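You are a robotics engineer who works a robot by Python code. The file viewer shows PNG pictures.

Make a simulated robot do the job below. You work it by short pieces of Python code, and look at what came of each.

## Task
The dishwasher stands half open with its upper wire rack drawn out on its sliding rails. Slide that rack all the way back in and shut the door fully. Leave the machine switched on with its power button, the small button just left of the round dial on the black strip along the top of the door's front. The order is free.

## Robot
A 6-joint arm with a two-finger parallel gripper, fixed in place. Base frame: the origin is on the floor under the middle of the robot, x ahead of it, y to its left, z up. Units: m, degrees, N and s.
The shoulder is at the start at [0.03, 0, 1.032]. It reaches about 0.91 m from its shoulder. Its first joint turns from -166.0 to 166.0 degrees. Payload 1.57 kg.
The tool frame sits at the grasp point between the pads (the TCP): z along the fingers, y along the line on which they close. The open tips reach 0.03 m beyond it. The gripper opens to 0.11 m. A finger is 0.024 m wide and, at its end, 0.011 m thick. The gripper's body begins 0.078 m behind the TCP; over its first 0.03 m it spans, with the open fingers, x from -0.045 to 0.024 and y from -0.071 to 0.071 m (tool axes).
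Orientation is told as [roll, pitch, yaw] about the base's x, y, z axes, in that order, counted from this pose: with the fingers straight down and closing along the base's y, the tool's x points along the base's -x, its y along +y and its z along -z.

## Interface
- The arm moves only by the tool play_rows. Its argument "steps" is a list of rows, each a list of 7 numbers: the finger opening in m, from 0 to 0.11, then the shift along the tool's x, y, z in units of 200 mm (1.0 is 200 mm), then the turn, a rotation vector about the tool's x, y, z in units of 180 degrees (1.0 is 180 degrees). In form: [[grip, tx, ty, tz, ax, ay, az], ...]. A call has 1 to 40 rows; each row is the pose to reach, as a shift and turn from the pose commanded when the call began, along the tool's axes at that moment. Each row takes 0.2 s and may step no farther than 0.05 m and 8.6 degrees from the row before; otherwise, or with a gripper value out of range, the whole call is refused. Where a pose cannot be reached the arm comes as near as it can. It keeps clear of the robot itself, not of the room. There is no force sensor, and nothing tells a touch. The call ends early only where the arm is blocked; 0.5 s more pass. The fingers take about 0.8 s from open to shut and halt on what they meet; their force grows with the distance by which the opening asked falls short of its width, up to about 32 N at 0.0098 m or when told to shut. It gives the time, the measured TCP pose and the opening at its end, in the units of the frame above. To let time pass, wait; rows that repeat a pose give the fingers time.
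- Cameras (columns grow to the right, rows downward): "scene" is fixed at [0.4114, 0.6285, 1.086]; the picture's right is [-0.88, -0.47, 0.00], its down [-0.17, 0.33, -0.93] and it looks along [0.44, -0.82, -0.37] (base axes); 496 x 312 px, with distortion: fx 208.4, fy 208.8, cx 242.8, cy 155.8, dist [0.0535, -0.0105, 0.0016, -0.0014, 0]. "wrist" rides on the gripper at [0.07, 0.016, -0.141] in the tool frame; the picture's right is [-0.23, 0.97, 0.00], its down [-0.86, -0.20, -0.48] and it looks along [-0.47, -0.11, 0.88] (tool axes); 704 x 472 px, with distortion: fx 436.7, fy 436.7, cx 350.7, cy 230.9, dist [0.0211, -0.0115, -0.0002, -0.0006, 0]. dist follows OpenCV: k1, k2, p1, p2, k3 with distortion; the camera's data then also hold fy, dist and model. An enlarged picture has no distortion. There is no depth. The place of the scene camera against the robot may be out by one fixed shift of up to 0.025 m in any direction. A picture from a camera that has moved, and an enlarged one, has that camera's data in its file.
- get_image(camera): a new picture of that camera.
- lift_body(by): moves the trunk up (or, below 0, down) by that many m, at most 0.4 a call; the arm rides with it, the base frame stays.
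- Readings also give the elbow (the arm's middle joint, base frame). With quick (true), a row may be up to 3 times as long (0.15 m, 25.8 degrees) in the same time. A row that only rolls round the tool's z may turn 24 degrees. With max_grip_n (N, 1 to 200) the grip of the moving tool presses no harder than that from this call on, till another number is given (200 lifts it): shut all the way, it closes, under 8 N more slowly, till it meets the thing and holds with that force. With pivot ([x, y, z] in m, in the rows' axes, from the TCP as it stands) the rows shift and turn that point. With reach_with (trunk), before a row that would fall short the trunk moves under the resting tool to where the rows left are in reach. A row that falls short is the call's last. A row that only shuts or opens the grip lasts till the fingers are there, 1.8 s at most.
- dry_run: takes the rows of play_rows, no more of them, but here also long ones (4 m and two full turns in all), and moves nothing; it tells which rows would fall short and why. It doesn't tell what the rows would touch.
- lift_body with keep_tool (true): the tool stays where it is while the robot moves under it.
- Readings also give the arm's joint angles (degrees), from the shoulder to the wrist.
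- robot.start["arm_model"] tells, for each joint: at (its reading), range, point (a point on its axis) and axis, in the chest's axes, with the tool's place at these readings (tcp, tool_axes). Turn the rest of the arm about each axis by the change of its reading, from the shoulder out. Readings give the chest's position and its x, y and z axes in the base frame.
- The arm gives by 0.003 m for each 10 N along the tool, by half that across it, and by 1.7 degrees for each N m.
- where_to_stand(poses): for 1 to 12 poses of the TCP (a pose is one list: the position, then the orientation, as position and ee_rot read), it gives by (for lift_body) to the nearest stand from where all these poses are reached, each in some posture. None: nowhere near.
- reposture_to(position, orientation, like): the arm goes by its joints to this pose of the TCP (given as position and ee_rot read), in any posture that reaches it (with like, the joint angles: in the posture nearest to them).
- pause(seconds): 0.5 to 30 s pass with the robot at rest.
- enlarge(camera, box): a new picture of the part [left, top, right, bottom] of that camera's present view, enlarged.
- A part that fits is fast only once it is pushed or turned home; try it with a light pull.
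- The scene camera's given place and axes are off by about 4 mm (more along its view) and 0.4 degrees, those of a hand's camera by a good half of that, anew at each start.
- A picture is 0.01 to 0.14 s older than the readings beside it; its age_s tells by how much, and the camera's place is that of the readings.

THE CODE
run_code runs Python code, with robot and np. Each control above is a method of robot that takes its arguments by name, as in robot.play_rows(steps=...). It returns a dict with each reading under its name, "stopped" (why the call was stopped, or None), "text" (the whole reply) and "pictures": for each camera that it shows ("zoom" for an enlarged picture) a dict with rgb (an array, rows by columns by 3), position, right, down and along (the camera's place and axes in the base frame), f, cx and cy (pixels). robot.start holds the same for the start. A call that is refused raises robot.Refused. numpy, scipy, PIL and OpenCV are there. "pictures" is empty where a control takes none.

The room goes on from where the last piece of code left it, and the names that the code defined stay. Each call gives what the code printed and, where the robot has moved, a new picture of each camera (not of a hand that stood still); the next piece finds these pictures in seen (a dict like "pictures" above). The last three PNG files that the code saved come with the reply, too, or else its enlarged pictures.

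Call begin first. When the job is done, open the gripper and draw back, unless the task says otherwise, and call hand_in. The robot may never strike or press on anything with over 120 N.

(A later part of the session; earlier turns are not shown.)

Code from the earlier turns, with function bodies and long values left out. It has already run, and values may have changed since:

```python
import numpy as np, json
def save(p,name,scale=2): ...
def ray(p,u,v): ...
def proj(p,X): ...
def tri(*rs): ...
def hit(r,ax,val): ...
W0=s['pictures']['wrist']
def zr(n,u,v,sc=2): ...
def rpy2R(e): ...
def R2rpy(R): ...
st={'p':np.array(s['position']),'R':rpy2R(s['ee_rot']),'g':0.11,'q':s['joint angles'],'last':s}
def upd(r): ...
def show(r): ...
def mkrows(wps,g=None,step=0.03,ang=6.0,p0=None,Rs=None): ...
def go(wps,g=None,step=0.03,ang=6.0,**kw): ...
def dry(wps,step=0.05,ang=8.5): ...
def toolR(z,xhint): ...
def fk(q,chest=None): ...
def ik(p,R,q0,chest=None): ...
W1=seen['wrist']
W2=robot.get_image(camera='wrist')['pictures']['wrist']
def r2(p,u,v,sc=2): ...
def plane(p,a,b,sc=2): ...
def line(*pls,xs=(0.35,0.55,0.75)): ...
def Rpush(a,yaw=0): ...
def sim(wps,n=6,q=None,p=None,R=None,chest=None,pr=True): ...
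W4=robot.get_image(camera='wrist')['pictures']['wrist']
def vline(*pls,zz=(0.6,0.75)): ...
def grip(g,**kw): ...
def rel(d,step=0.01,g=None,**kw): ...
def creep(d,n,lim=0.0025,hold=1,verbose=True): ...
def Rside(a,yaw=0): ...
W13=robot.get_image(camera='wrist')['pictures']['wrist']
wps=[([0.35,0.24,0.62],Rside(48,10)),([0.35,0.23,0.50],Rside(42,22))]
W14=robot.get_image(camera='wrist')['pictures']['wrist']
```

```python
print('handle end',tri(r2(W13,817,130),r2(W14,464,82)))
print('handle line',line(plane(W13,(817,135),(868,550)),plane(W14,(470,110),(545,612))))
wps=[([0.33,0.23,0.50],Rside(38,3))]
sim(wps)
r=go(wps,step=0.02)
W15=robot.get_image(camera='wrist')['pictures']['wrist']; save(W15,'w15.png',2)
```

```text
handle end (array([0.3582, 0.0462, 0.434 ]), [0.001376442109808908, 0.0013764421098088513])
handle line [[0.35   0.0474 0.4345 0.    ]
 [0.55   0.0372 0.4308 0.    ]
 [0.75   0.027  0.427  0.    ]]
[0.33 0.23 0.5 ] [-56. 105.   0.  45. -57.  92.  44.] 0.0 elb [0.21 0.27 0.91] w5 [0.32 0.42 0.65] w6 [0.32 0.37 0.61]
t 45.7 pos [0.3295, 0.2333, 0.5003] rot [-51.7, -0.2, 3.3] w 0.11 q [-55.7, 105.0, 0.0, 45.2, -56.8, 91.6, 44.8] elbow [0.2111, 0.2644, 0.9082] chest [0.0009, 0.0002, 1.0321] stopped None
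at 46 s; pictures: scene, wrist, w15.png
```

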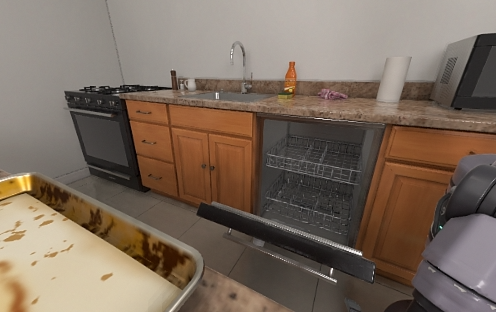

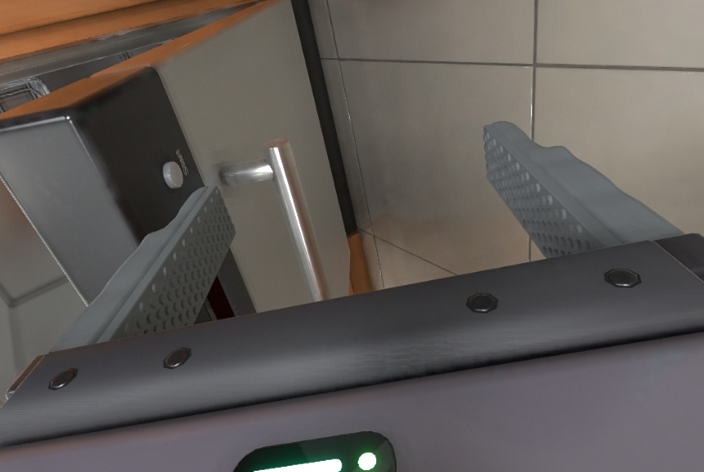

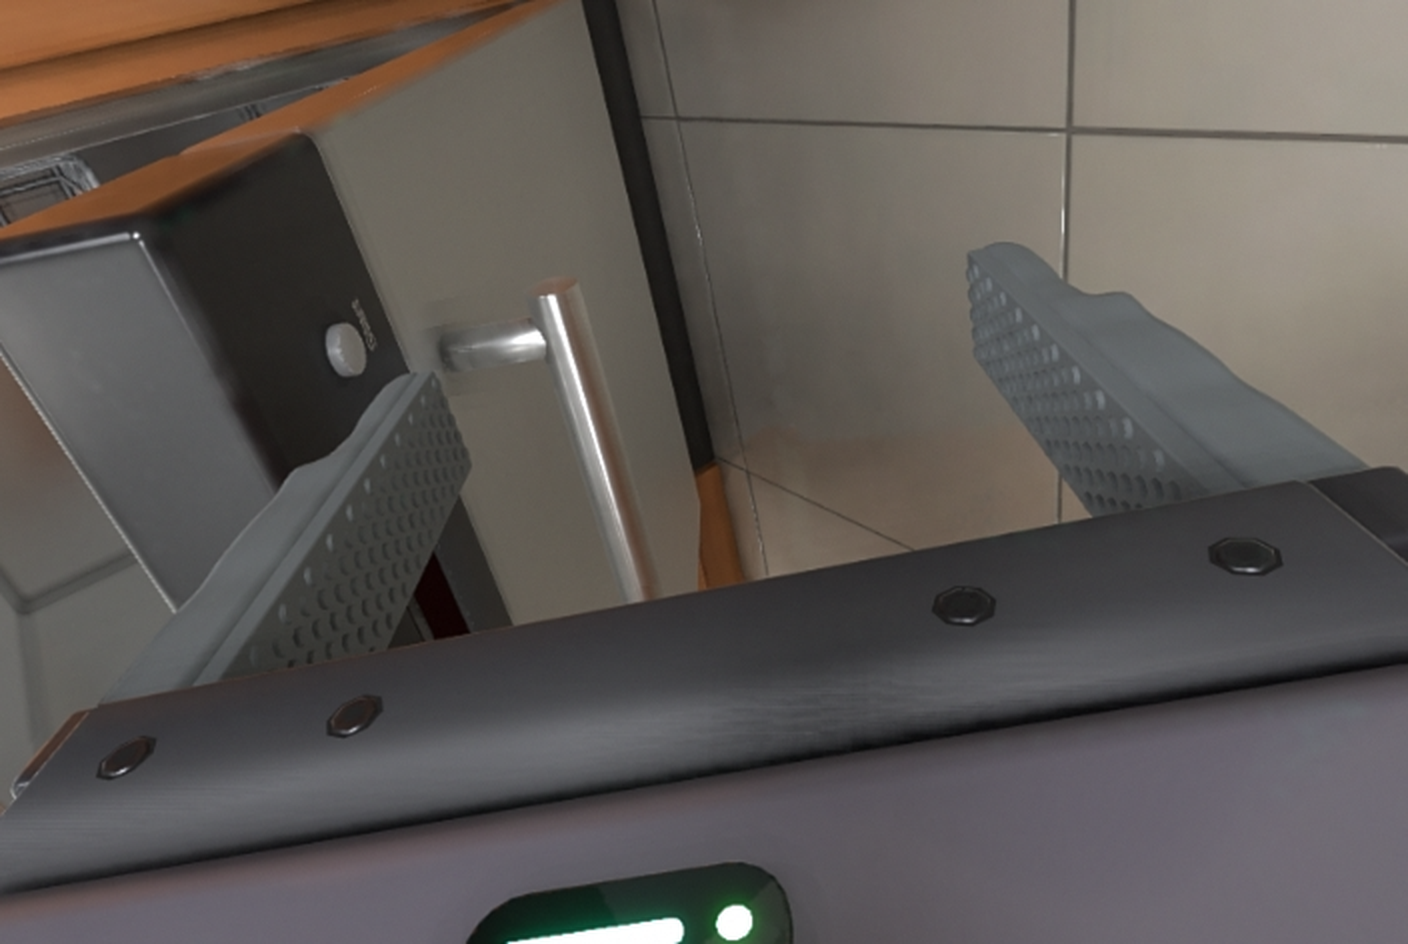

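```python
print('start btn',tri(r2(W14,228,134),r2(W15,349,350)))
print('handle end',tri(r2(W13,817,130),r2(W14,464,82),r2(W15,553,286)))
print('post base',tri(r2(W14,325,138),r2(W15,450,350)))
print('corner',tri(r2(W13,745,0),r2(W15,150,225)))
print('strip lower edge',line(plane(W14,(238,5),(362,405)),plane(W15,(318,145),(510,620))))
print('door lower edge',line(plane(W14,(518,5),(548,290)),plane(W15,(583,5),(695,470))))
print('at x=.28: strip low corner',hit(r2(W15,303,130),0,0.282),'top corner',hit(r2(W15,150,225),0,0.282),'bottom',hit(r2(W15,575,0),0,0.282))
print('display corners',hit(r2(W14,283,293),0,0.46),hit(r2(W14,248,367),0,0.46))
```

```text
start btn (array([0.3367, 0.0842, 0.5202]), [0.0006401722071579754, 0.0006401722071579065])
handle end (array([0.358 , 0.0447, 0.4322]), [0.0020033257940207916, 0.0013410422718455742, 0.0017375556904113063])
post base (array([0.3767, 0.0105, 0.4694]), [0.001762140312950559, 0.0017621403129505317])
corner (array([0.2899, 0.1109, 0.5532]), [0.005653640751573673, 0.0056536407515736815])
strip lower edge [[ 0.35    0.021   0.4889  0.    ]
 [ 0.55    0.0099  0.4873  0.    ]
 [ 0.75   -0.0011  0.4858  0.    ]]
door lower edge [[ 0.35   -0.4676  0.0755  0.    ]
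 [ 0.55   -0.5124  0.0479  0.    ]
 [ 0.75   -0.5571  0.0204  0.    ]]
at x=.28: strip low corner [0.282  0.0255 0.4923] top corner [0.282  0.1271 0.5551] bottom [ 0.282  -0.3926  0.1281]
display corners [ 0.46   -0.0431  0.4872] [ 0.46   -0.0033  0.5197]
at 46 s; pictures: none, as the robot has not moved
```

```python
H=np.array([-0.471,0.118])
def dpt(th,x,out,zc):
    t=np.radians(th);a=(-0.44+out)-H[0];b=zc-H[1]
    return np.array([x,H[0]+a*np.cos(t)+b*np.sin(t),H[1]-a*np.sin(t)+b*np.cos(t)])
def dhit(r_,th,out=0):
    t=np.radians(th);n=np.array([0,np.cos(t),-np.sin(t)]);u=np.array([0,np.sin(t),np.cos(t)]);P=dpt(th,0,out,0.8);o,d=r_
    X=o+d*((P-o)@n)/(d@n);return np.array([X[0],0.8+(X-P)@u])
print('display',dhit(r2(W14,283,293),51),dhit(r2(W14,248,367),51),'start',dhit(r2(W14,228,134),51,0.005),dhit(r2(W15,349,350),51,0.005))
print('counter edge',line(plane(W0,(222,0),(553,618)),plane(W1,(2,358),(170,612)),plane(W4,(5,188),(790,0))))
def doorpose(th,x=0.395,out=0.0,zc=0.808,yaw=None,a=None):
    a=np.interp(th,[0,25,51],[8,15,27]) if a is None else a
    yaw=np.interp(th,[0,51],[0,14]) if yaw is None else yaw
    R=Rside(a,yaw); up=-R[:,1] if R[2,1]<0 else R[:,1]
    c=dpt(th,x,out,zc)
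    w=np.interp(th-a*0,[0,10],[0.0,0.010])
    return c-0.03*R[:,2]-w*up,R
wps=[doorpose(51,out=0.03,zc=0.88),doorpose(51,out=0.03)]+[doorpose(t) for t in (51,45,40,30,20,10,0)]
sim(wps); dry(wps)
```

```text
display [0.3889 0.7922] [0.3887 0.827 ] start [0.3375 0.8019] [0.3372 0.7998]
counter edge [[ 0.35   -0.4024  0.875   0.0035]
 [ 0.55   -0.3872  0.8802  0.0113]
 [ 0.75   -0.372   0.8854  0.0191]]
[0.3874 0.1899 0.5548] [-53. 100.   0.  54. -74.  97.  40.] 0.0 elb [0.23 0.26 0.93] w5 [0.34 0.4  0.67] w6 [0.35 0.34 0.63]
[0.3874 0.134  0.5095] [-48. 105.   0.  56. -76.  89.  48.] 0.0 elb [0.24 0.24 0.91] w5 [0.34 0.34 0.62] w6 [0.35 0.28 0.59]
[0.3874 0.1151 0.5328] [-47.  99.   0.  67. -77.  84.  53.] 0.0 elb [0.26 0.24 0.94] w5 [0.34 0.33 0.64] w6 [0.35 0.26 0.61]
[0.3883 0.0696 0.5872] [-43.  90.   0.  82. -81.  83.  59.] 0.0 elb [0.28 0.23 1.  ] w5 [0.34 0.29 0.69] w6 [0.35 0.22 0.66]
[0.389  0.0273 0.6286] [-38.  84.   0.  93. -85.  83.  63.] 0.0 elb [0.3  0.21 1.03] w5 [0.35 0.25 0.72] w6 [0.36 0.18 0.69]
[ 0.3905 -0.0679  0.6994] [-26.  74.   0. 108. -97.  85.  67.] 0.0 elb [0.34 0.15 1.09] w5 [0.36 0.16 0.77] w6 [0.37 0.1  0.75]
[ 0.392  -0.1745  0.7531] [ -10.   68.    0.  117. -113.   91.   68.] 0.0 elb [0.36 0.06 1.13] w5 [0.37 0.06 0.81] w6 [ 0.38 -0.01  0.79]
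[ 0.3935 -0.2893  0.7879] [   8.   64.    0.  117. -130.   95.   62.] 0.0 elb [ 0.35 -0.05  1.15] w5 [ 0.38 -0.05  0.83] w6 [ 0.39 -0.12  0.82]
[ 0.395  -0.4103  0.8122] [  25.   63.    0.  109. -142.   94.   54.] 0.0 elb [ 0.32 -0.14  1.15] w5 [ 0.4  -0.17  0.85] w6 [ 0.4  -0.24  0.84]
every row is in reach
at 46 s; pictures: scene, wrist
```

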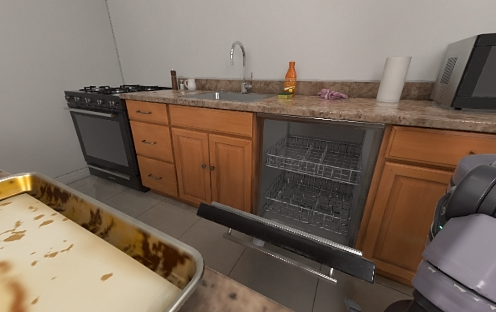

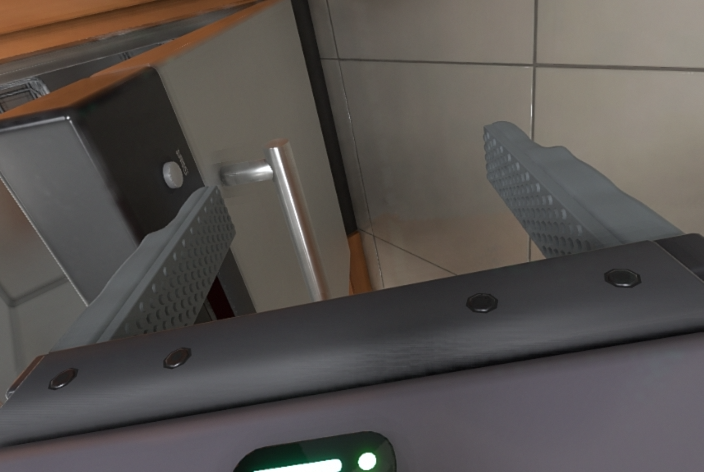

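```python
grip(0.0)
XP=0.376;ZC=0.812
wps=[doorpose(51,x=XP,out=0.035,zc=0.88),doorpose(51,x=XP,out=0.022,zc=ZC)]
r=go(wps,step=0.015,ang=4)
print(wps[-1][0])
W16=robot.get_image(camera='wrist')['pictures']['wrist']; save(W16,'w16.png',2)
print(proj(W16,[dpt(51,XP,0,ZC),dpt(51,0.337,0.005,0.80)])*2)
```

```text
t 46.9 pos [0.3301, 0.2316, 0.5011] rot [-51.7, -0.1, 3.3] w 0.0 q [-55.7, 104.8, 0.0, 45.5, -56.7, 91.4, 44.9] elbow [0.2108, 0.2639, 0.9087] chest [0.0009, 0.0002, 1.0321] stopped None
t 49.3 pos [0.3695, 0.131, 0.5175] rot [-62.8, -0.2, 13.9] w 0.0 q [-49.9, 101.9, 0.0, 63.1, -74.1, 85.9, 52.4] elbow [0.2425, 0.2538, 0.9259] chest [0.0009, 0.0002, 1.0321] stopped None
[0.3684 0.132  0.5183]
[[561.4947 384.9174]
 [558.8978 186.3038]]
at 49 s; pictures: scene, wrist, w16.png
```

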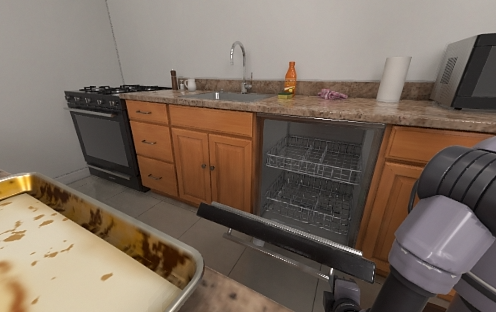

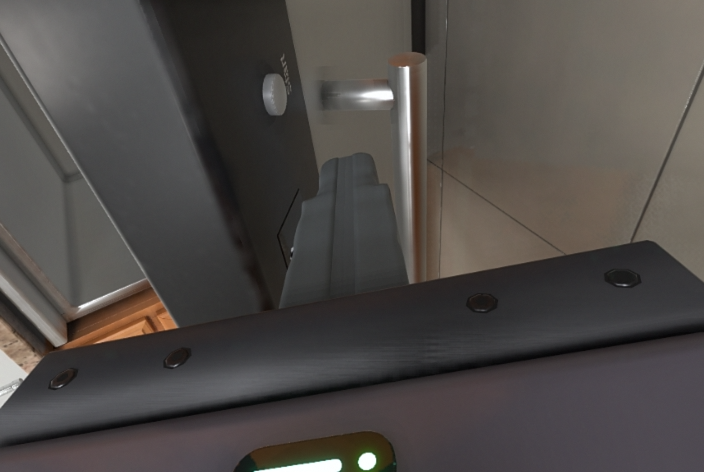

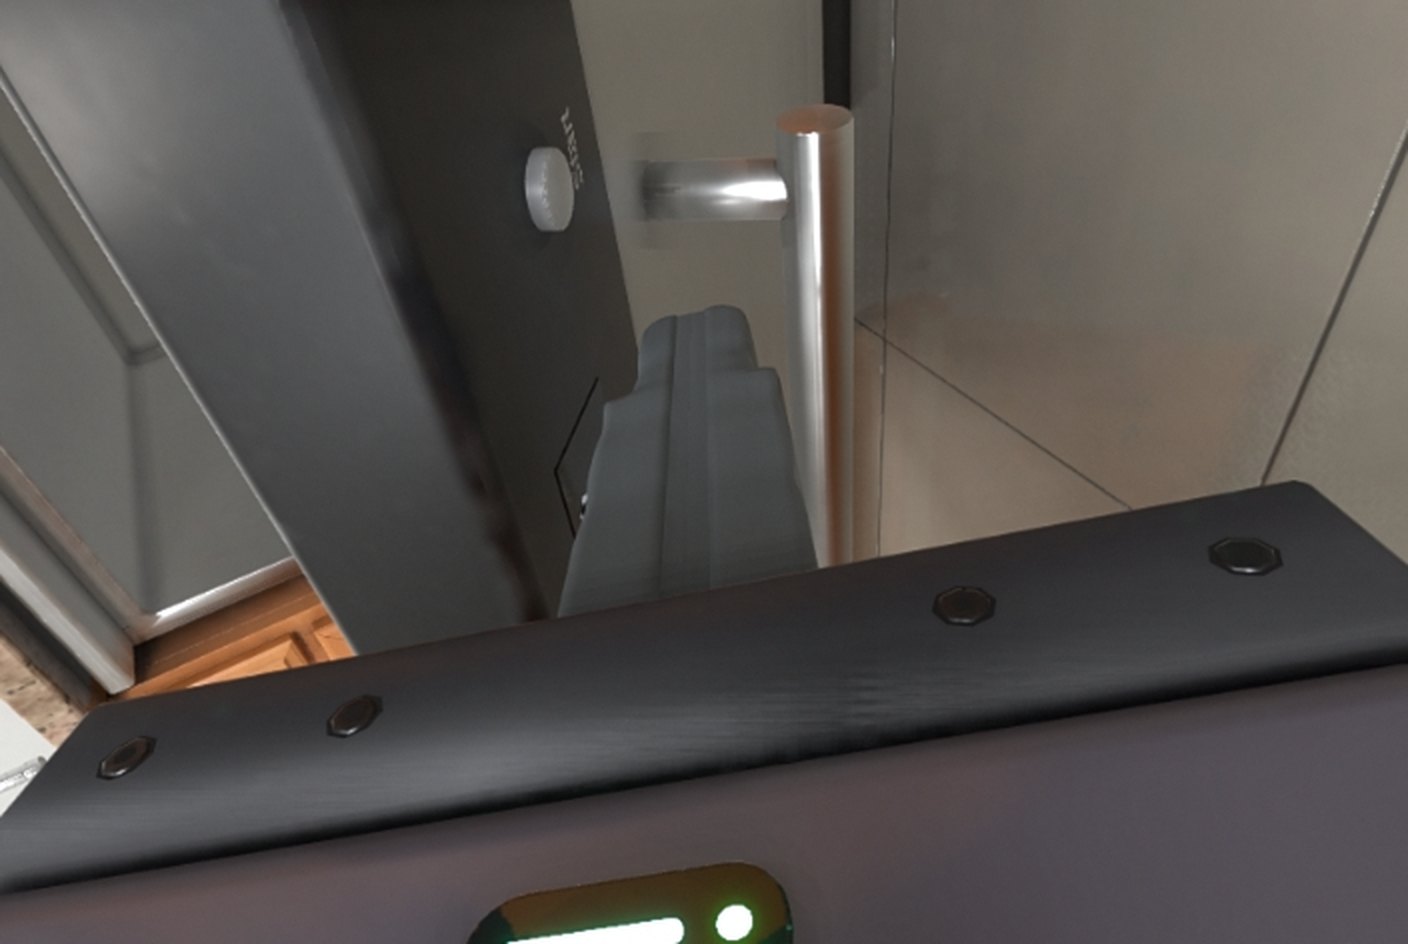

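```python
def dp(t,**k): return doorpose(t,x=XP,zc=ZC,**k)
wps=[dp(t) for t in (51,49,47,45,43)]
r=go(wps,step=0.007,ang=3)
print(wps[-1][0])
W17=robot.get_image(camera='wrist')['pictures']['wrist']; save(W17,'w17.png',2)
print(proj(W17,[dpt(43,XP,0,ZC),dpt(43,0.337,0.005,0.80)])*2)
```

```text
t 53.7 pos [0.3701, 0.0565, 0.606] rot [-66.3, 0.1, 12.2] w 0.0 q [-43.2, 86.3, 0.0, 90.2, -80.7, 80.6, 63.7] elbow [0.2818, 0.2377, 1.0172] chest [0.0014, 0.0002, 1.032] stopped None
[0.3696 0.0558 0.6071]
[[647.2705 388.3009]
 [659.9469 188.3588]]
at 54 s; pictures: scene, wrist, w17.png
```

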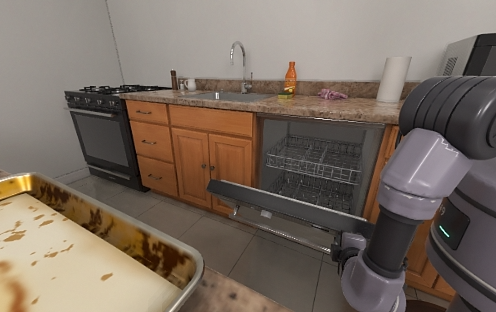

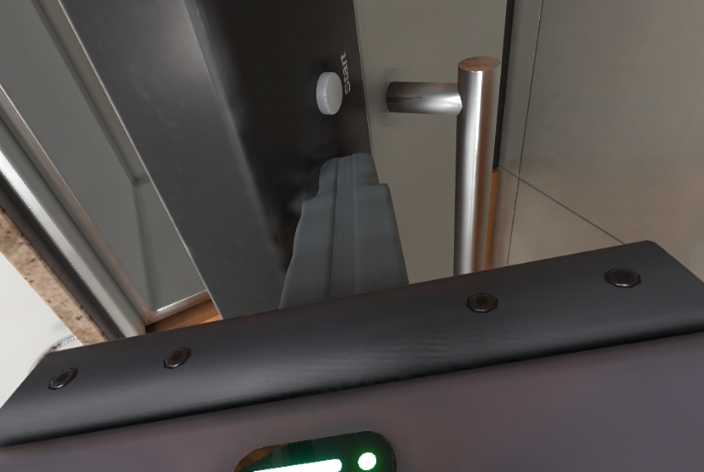

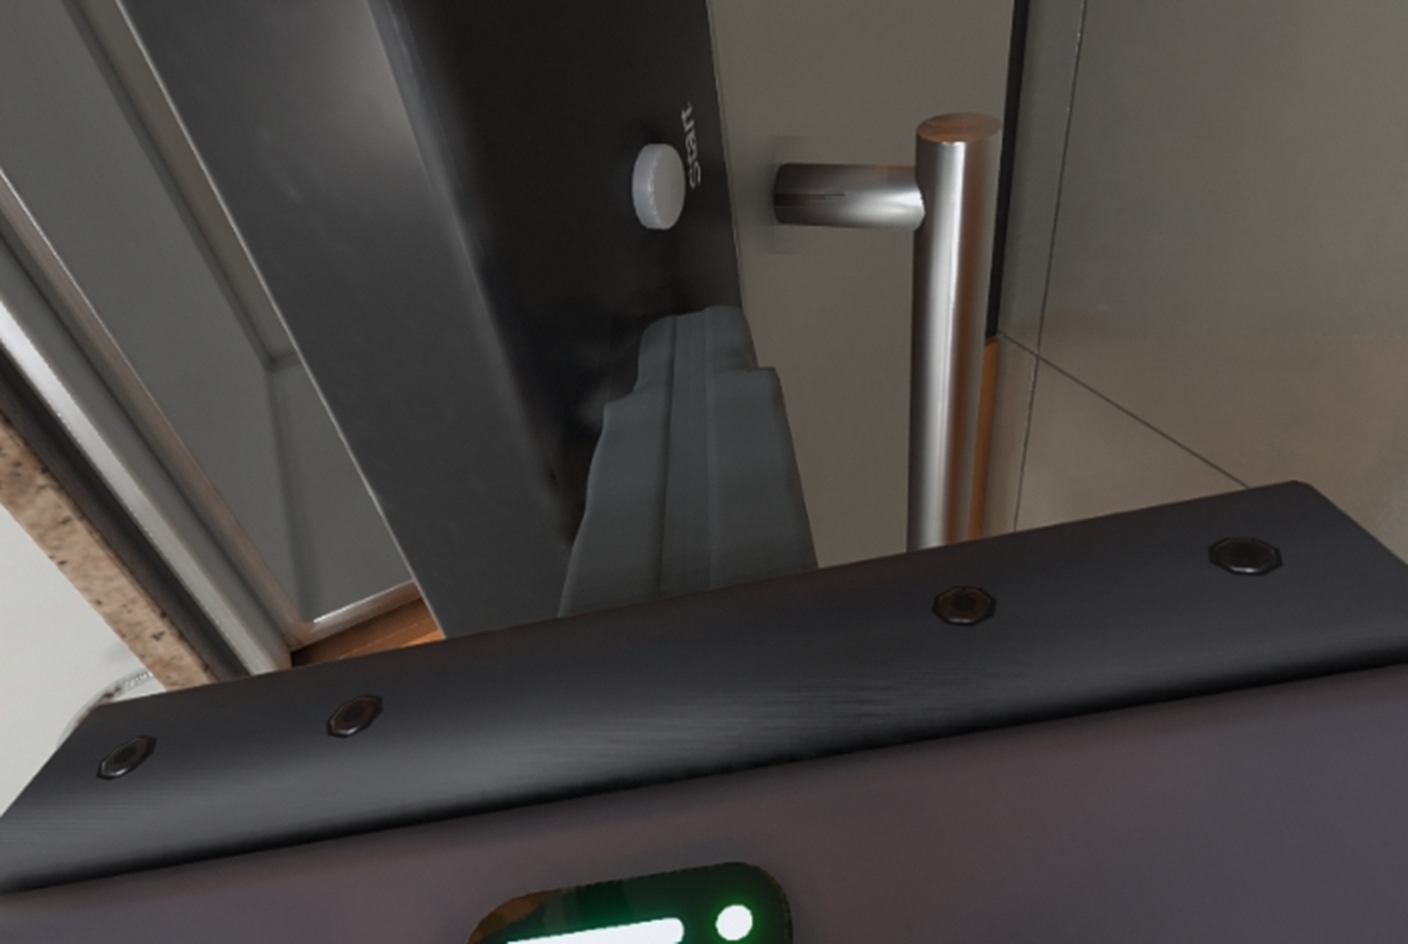

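```python
wps=[dp(t) for t in np.arange(42,19.5,-1.0)]
r=go(wps,step=0.02,ang=3)
print(wps[-1][0])
W18=robot.get_image(camera='wrist')['pictures']['wrist']; save(W18,'w18.png',2)
print(proj(W18,[dpt(20,XP,0,ZC),dpt(20,0.337,0.005,0.80)])*2)
```

```text
t 58.7 pos [0.3706, -0.1688, 0.7628] rot [-76.8, -0.3, 5.2] w 0.0 q [-11.8, 66.3, 0.0, 120.9, -112.0, 90.7, 70.7] elbow [0.3525, 0.0663, 1.1351] chest [0.0012, 0.0002, 1.0321] stopped None
[ 0.373  -0.1731  0.7569]
[[679.3024 375.7002]
 [698.4856 183.6389]]
at 59 s; pictures: scene, wrist, w18.png
```

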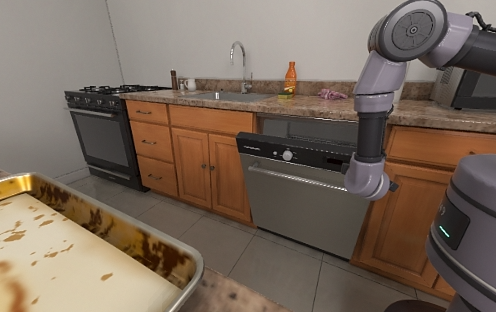

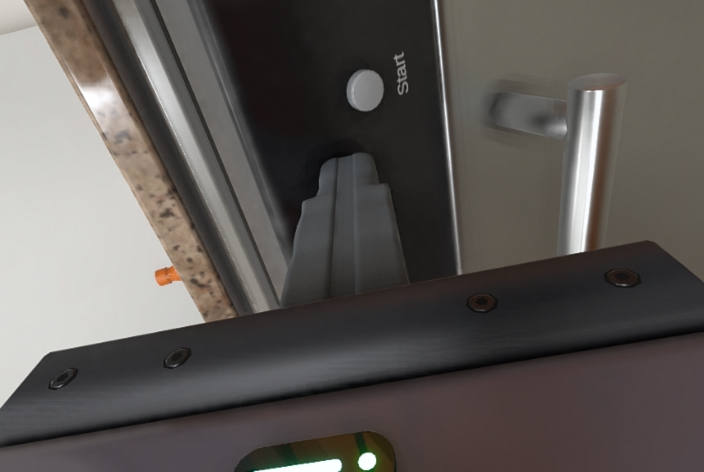

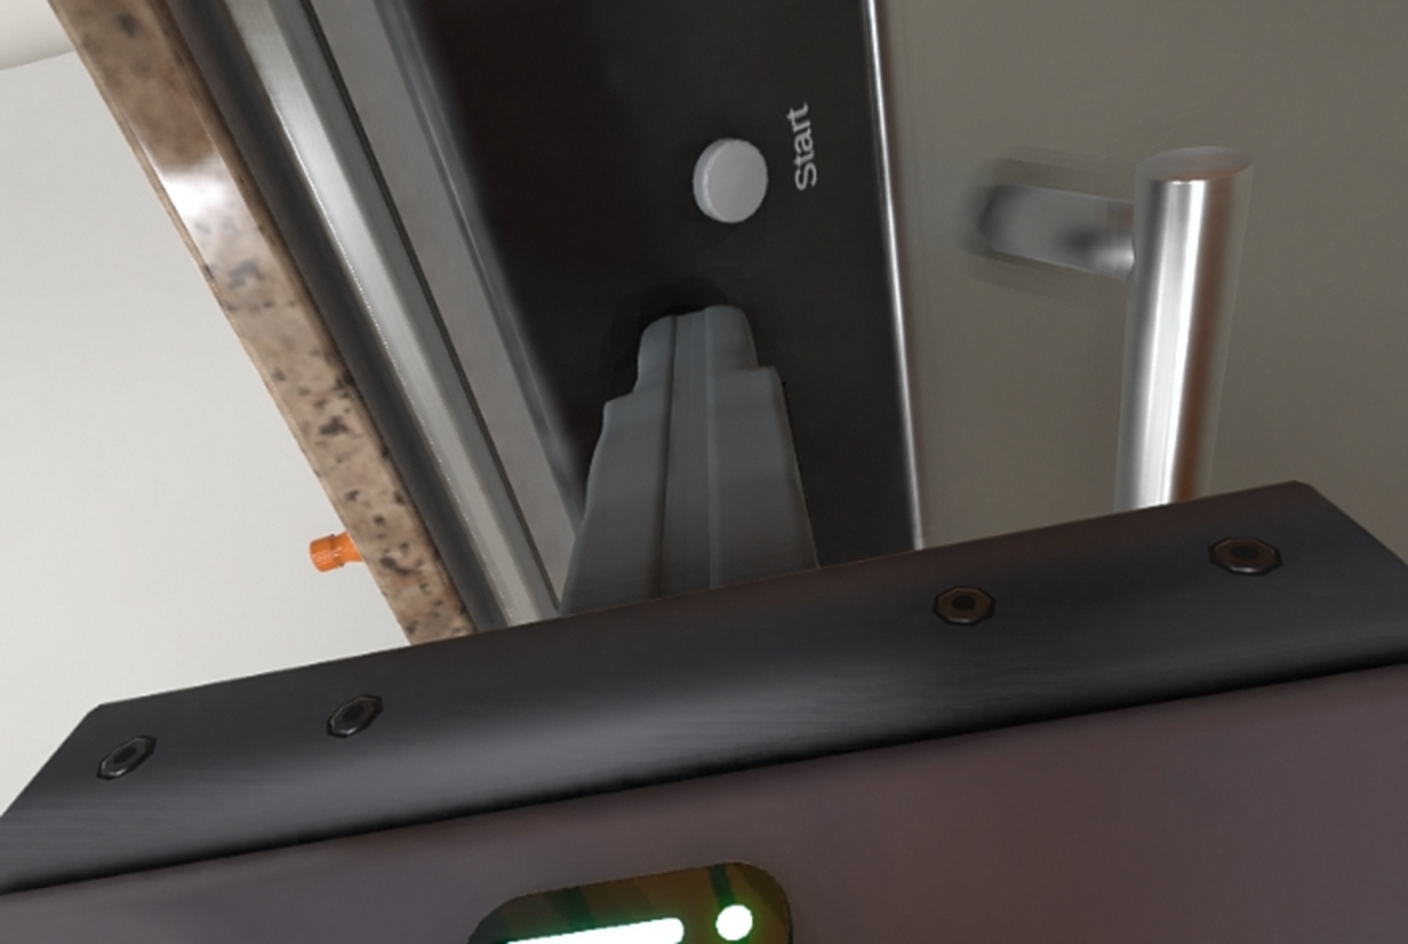

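```python
print('start on door',dhit(r2(W18,732,181),20,0.005))
wps=[doorpose(t,x=0.378,zc=np.interp(t,[10,20],[0.808,0.816])) for t in np.arange(19,4.5,-1.0)]
r=go(wps,step=0.02,ang=3)
print(wps[-1][0])
W19=robot.get_image(camera='wrist')['pictures']['wrist']; save(W19,'w19.png',2)
print(proj(W19,[dpt(5,XP,0,ZC),dpt(5,0.337,0.005,0.80)])*2)
z=robot.enlarge(camera='scene', box=[250,105,350,168])['pictures']['zoom']; save(z,'z.png',2)
```

```text
start on door [0.339  0.7924]
t 62.0 pos [0.3751, -0.3501, 0.8023] rot [-80.7, 0.4, 1.4] w 0.0 q [17.9, 62.3, 0.0, 117.7, -138.8, 97.0, 60.2] elbow [0.3353, -0.0986, 1.1594] chest [0.0012, 0.0003, 1.0321] stopped None
[ 0.3773 -0.3496  0.8026]
[[662.7498 381.8252]
 [679.4889 185.0249]]
at 62 s; pictures: scene, wrist, w19.png, z.png
```

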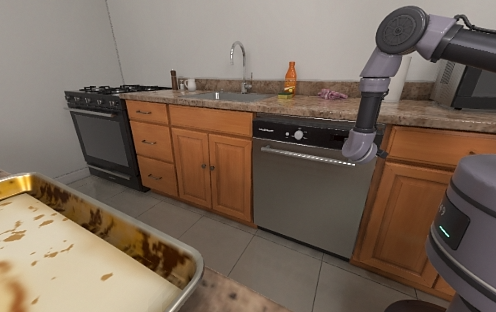

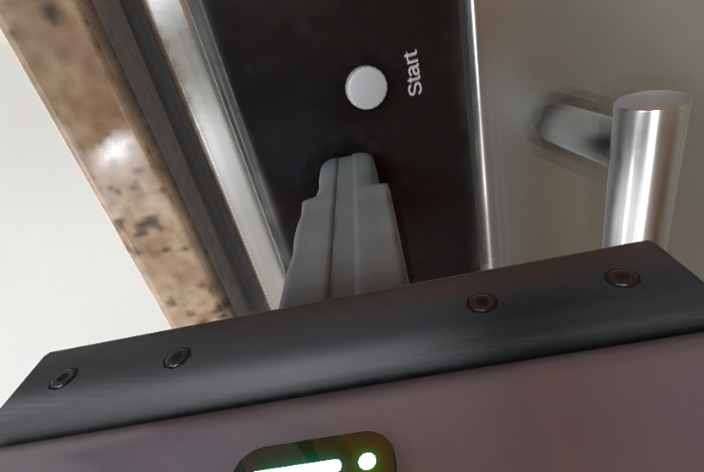

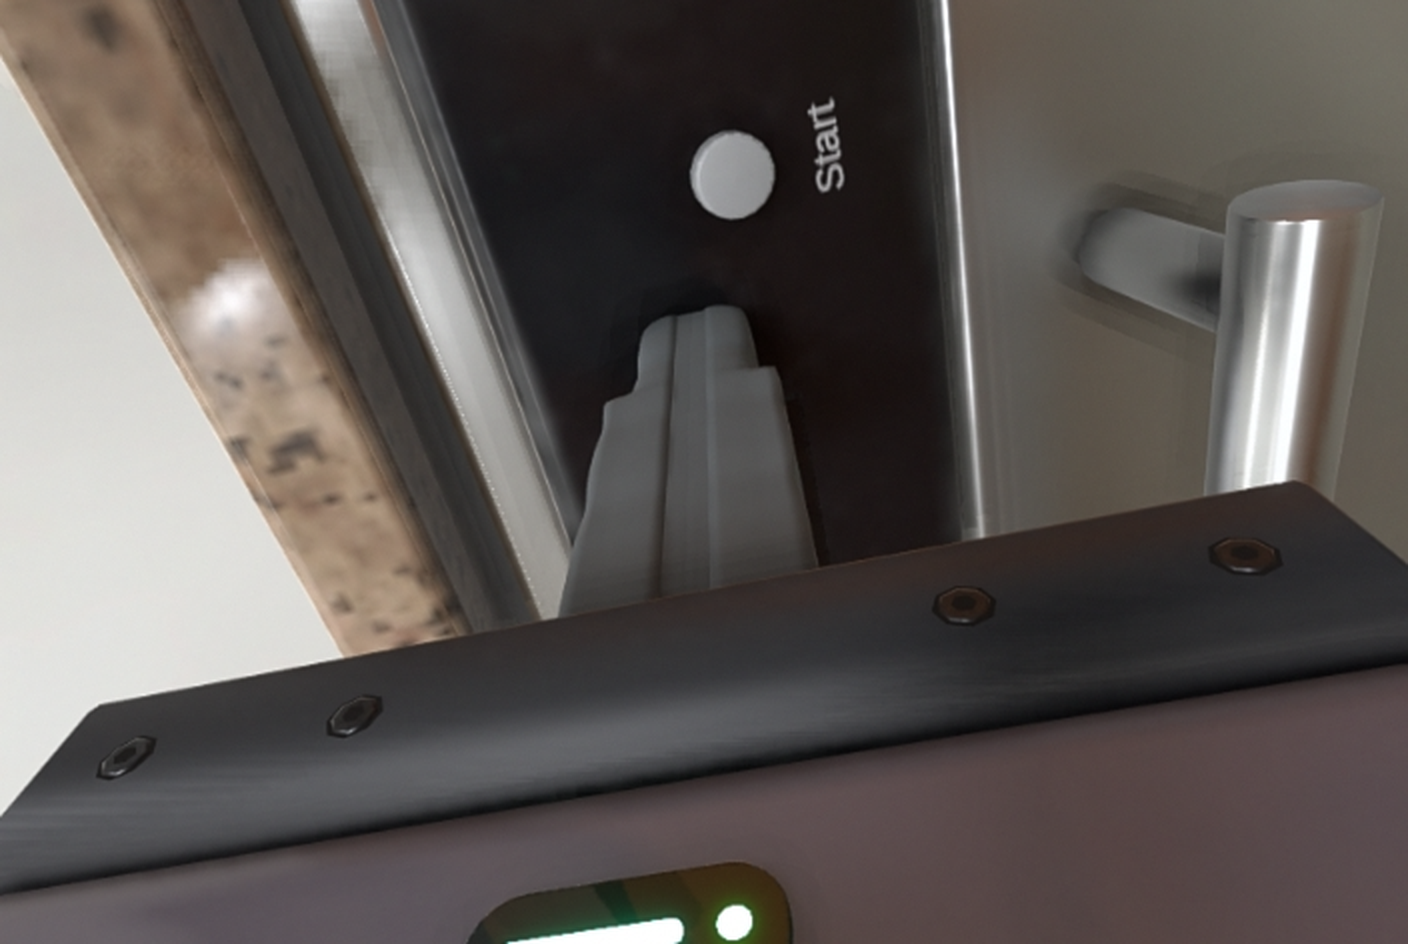

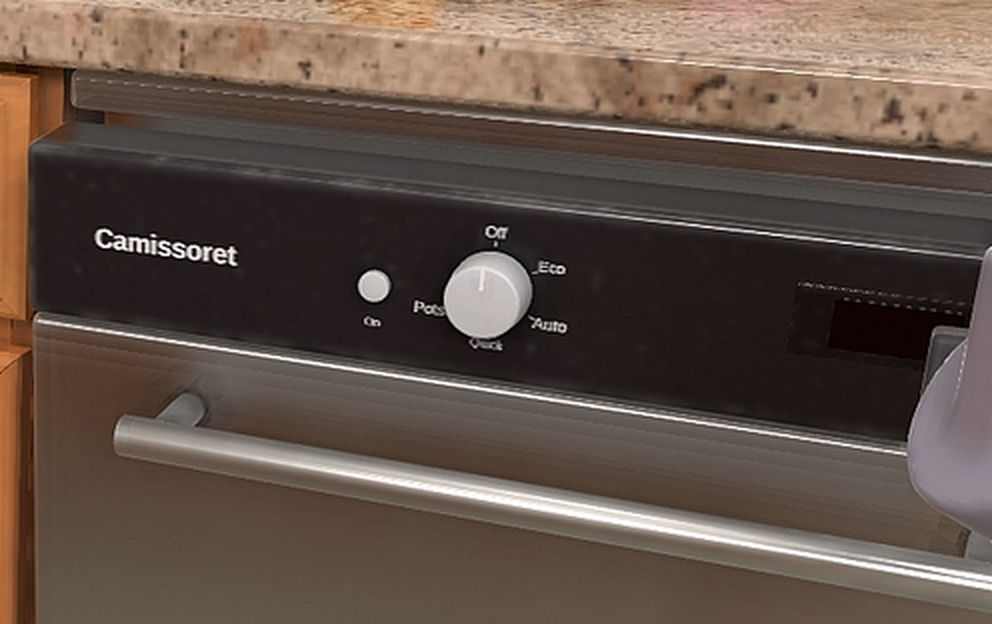

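```python
r=rel([0.002,-0.03,0.001],0.005)
r=creep([0,-0.004,0],14,lim=0.005,hold=2)
W20=robot.get_image(camera='wrist')['pictures']['wrist']; save(W20,'w20.png',2)
z=robot.enlarge(camera='scene', box=[245,105,345,168])['pictures']['zoom']; save(z,'z.png',2)
```

```text
t 63.8 pos [0.3789, -0.3804, 0.8045] rot [-81.0, 0.3, 1.5] w 0.0 q [22.4, 62.5, 0.0, 115.2, -142.5, 96.0, 58.4] elbow [0.3252, -0.1219, 1.1564] chest [0.0009, 0.0001, 1.0321] stopped None
1 [ 0.3768 -0.3853  0.805 ] err [ 0.0021  0.0009 -0.0005] lag -0.0009 [0. 0. 0.] None
2 [ 0.3798 -0.3885  0.8047] err [-0.0009  0.0001 -0.0002] lag -0.0001 [0. 0. 0.] None
3 [ 0.3788 -0.3932  0.8042] err [0.0001 0.0008 0.0003] lag -0.0008 [-0.   0.1 -0. ] None
4 [ 0.3787 -0.3971  0.8053] err [ 0.0002  0.0007 -0.0008] lag -0.0007 [-0.   0.1 -0. ] None
5 [ 0.3782 -0.4019  0.8047] err [ 0.0007  0.0015 -0.0002] lag -0.0015 [-0.1 -0.  -0.1] None
6 [ 0.3802 -0.4024  0.8046] err [-0.0013 -0.002  -0.0001] lag 0.0020 [-0.1 -0.  -0.1] None
7 [ 0.3802 -0.4026  0.8045] err [-0.0013 -0.0058  0.    ] lag 0.0058 [-0.1 -0.  -0.1] None
at 68 s; pictures: scene, wrist, w20.png, z.png
```

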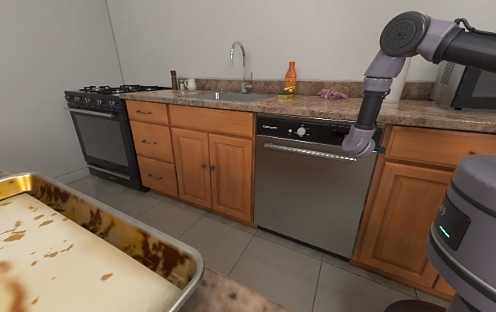

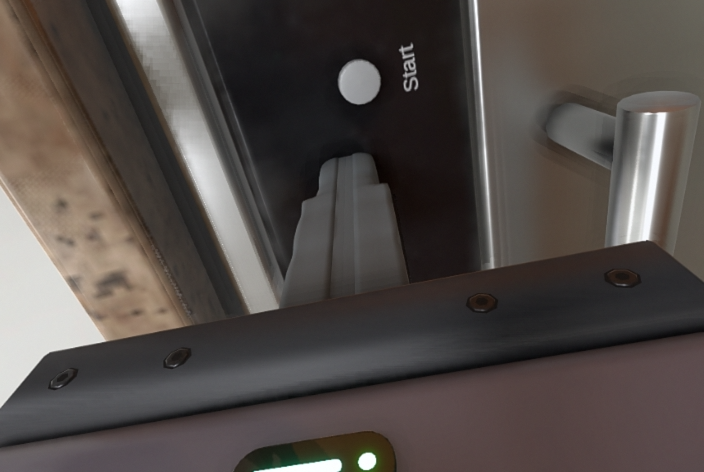

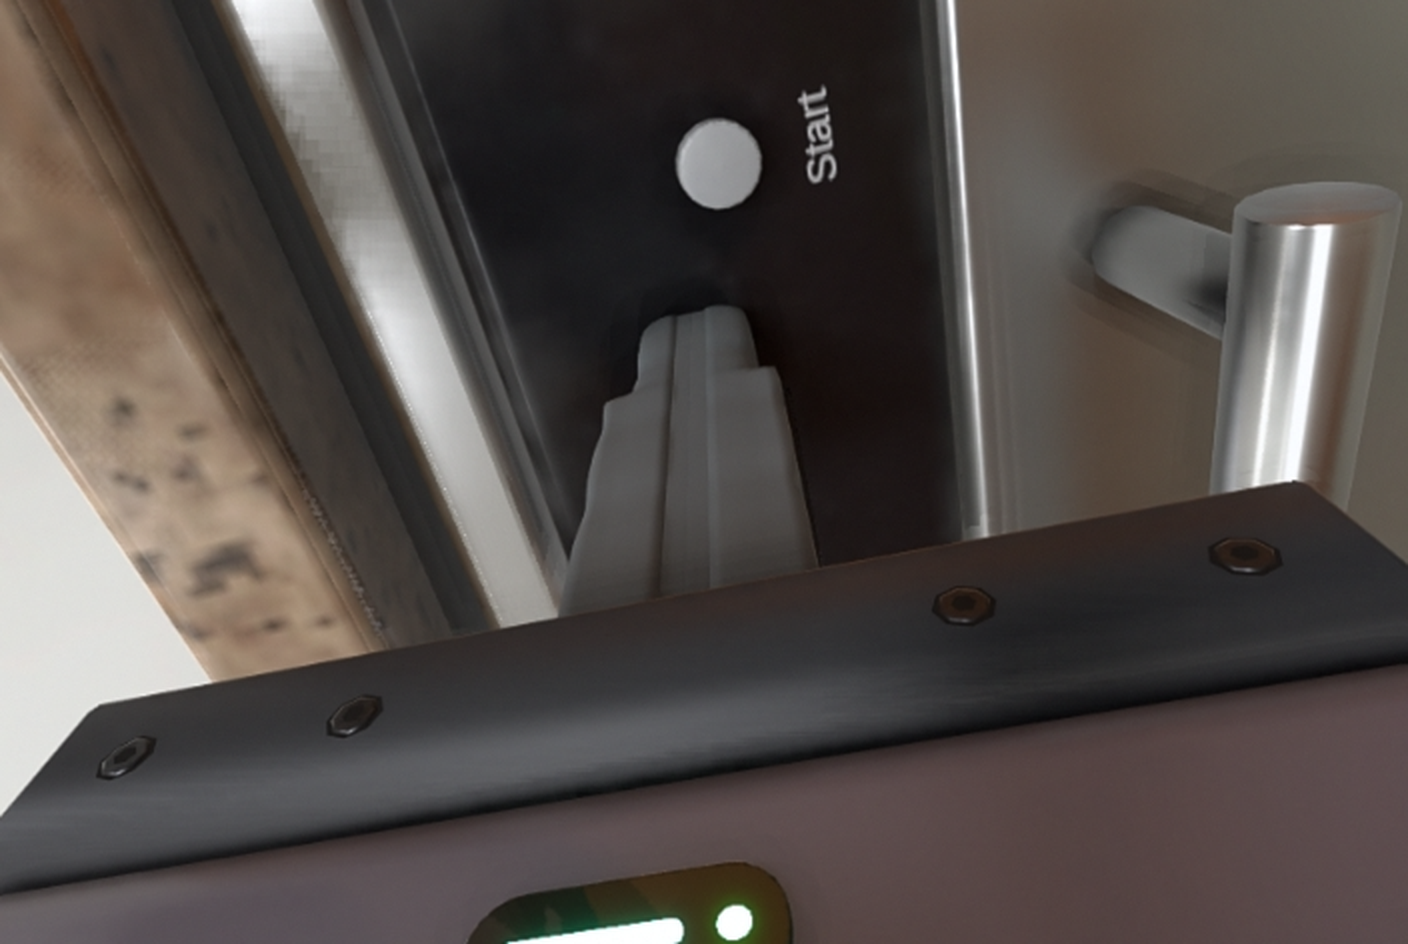

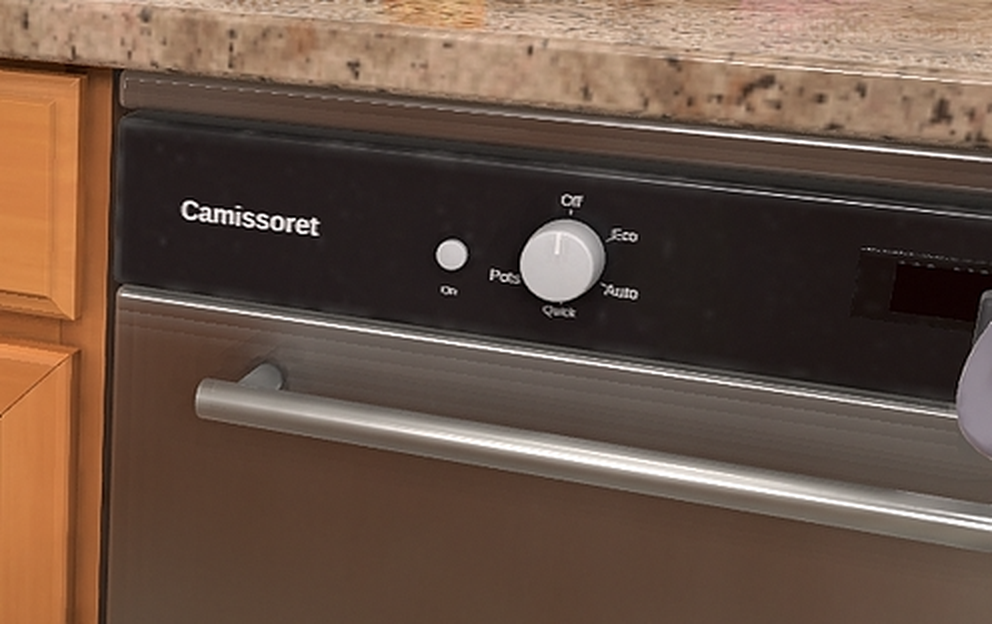

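```python
y0=st['p'][1]
for i in range(3):
    r=creep([0,-0.003,0],1,lim=1,hold=2)
    print(r['chest position'],r['joint angles'])
    if st['p'][1]<y0-0.004 or r['stopped']: break
```

```text
1 [ 0.3803 -0.4027  0.8045] err [-0.0001 -0.0029  0.    ] lag 0.0029 [-0.2  0.2 -0.2] None
[0.0017, 0.0022, 1.0312] [25.5, 63.1, 0.0, 112.9, -144.7, 95.1, 57.1]
1 [ 0.3803 -0.4028  0.8045] err [ 0.     -0.0029  0.    ] lag 0.0029 [-0.   0.1  0. ] None
[-0.0003, 0.0024, 1.0315] [25.6, 63.1, 0.0, 112.7, -144.7, 95.0, 57.0]
1 [ 0.3803 -0.4029  0.8044] err [ 0.     -0.0029  0.0001] lag 0.0029 [-0.1 -0.  -0.2] None
[-0.0001, 0.0028, 1.0315] [25.6, 63.2, 0.0, 112.6, -144.6, 95.0, 57.0]
at 69 s; pictures: scene, wrist
```

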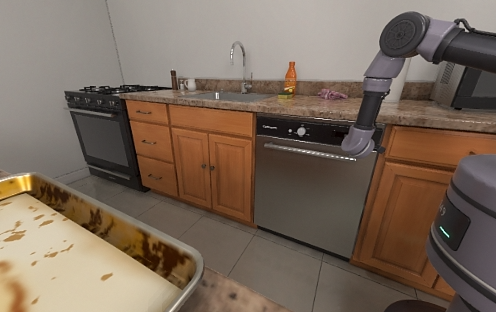

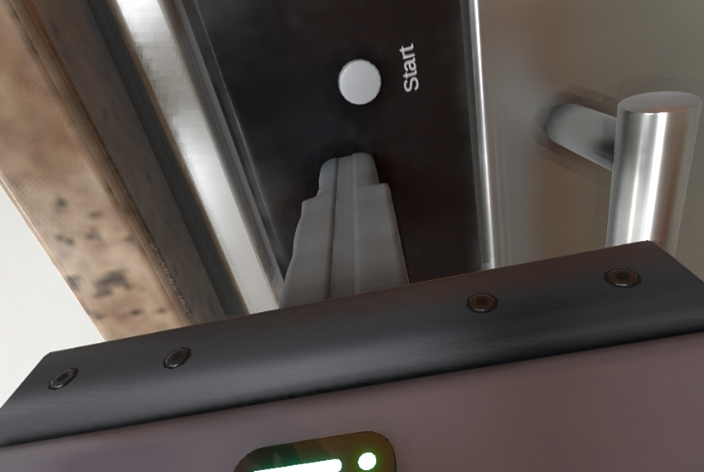

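```python
r=rel([0,0.045,0],0.006)
W21=robot.get_image(camera='wrist')['pictures']['wrist']
r=go([([0.36,-0.27,0.80],Rside(8,0))],step=0.02)
W22=robot.get_image(camera='wrist')['pictures']['wrist']; save(W22,'w22.png',2)
z2=robot.enlarge(camera='scene', box=[245,105,345,168])['pictures']['zoom']; save(z2,'z2.png',2)
z3=robot.enlarge(camera='scene', box=[230,105,420,275])['pictures']['zoom']; save(z3,'z3.png',3)
```

```text
t 71.1 pos [0.3789, -0.3721, 0.8049] rot [-81.0, 0.4, 1.6] w 0.0 q [21.2, 62.4, 0.0, 115.8, -141.5, 96.3, 58.7] elbow [0.3308, -0.1149, 1.1596] chest [0.0006, 0.0004, 1.0325] stopped None
t 72.7 pos [0.3609, -0.2703, 0.8007] rot [-82.0, -0.3, -0.4] w 0.0 q [5.2, 63.6, 0.0, 121.2, -125.9, 99.2, 64.7] elbow [0.3534, -0.0289, 1.1531] chest [0.0007, 0.0006, 1.0325] stopped None
at 73 s; pictures: scene, wrist, w22.png, z2.png, z3.png
```

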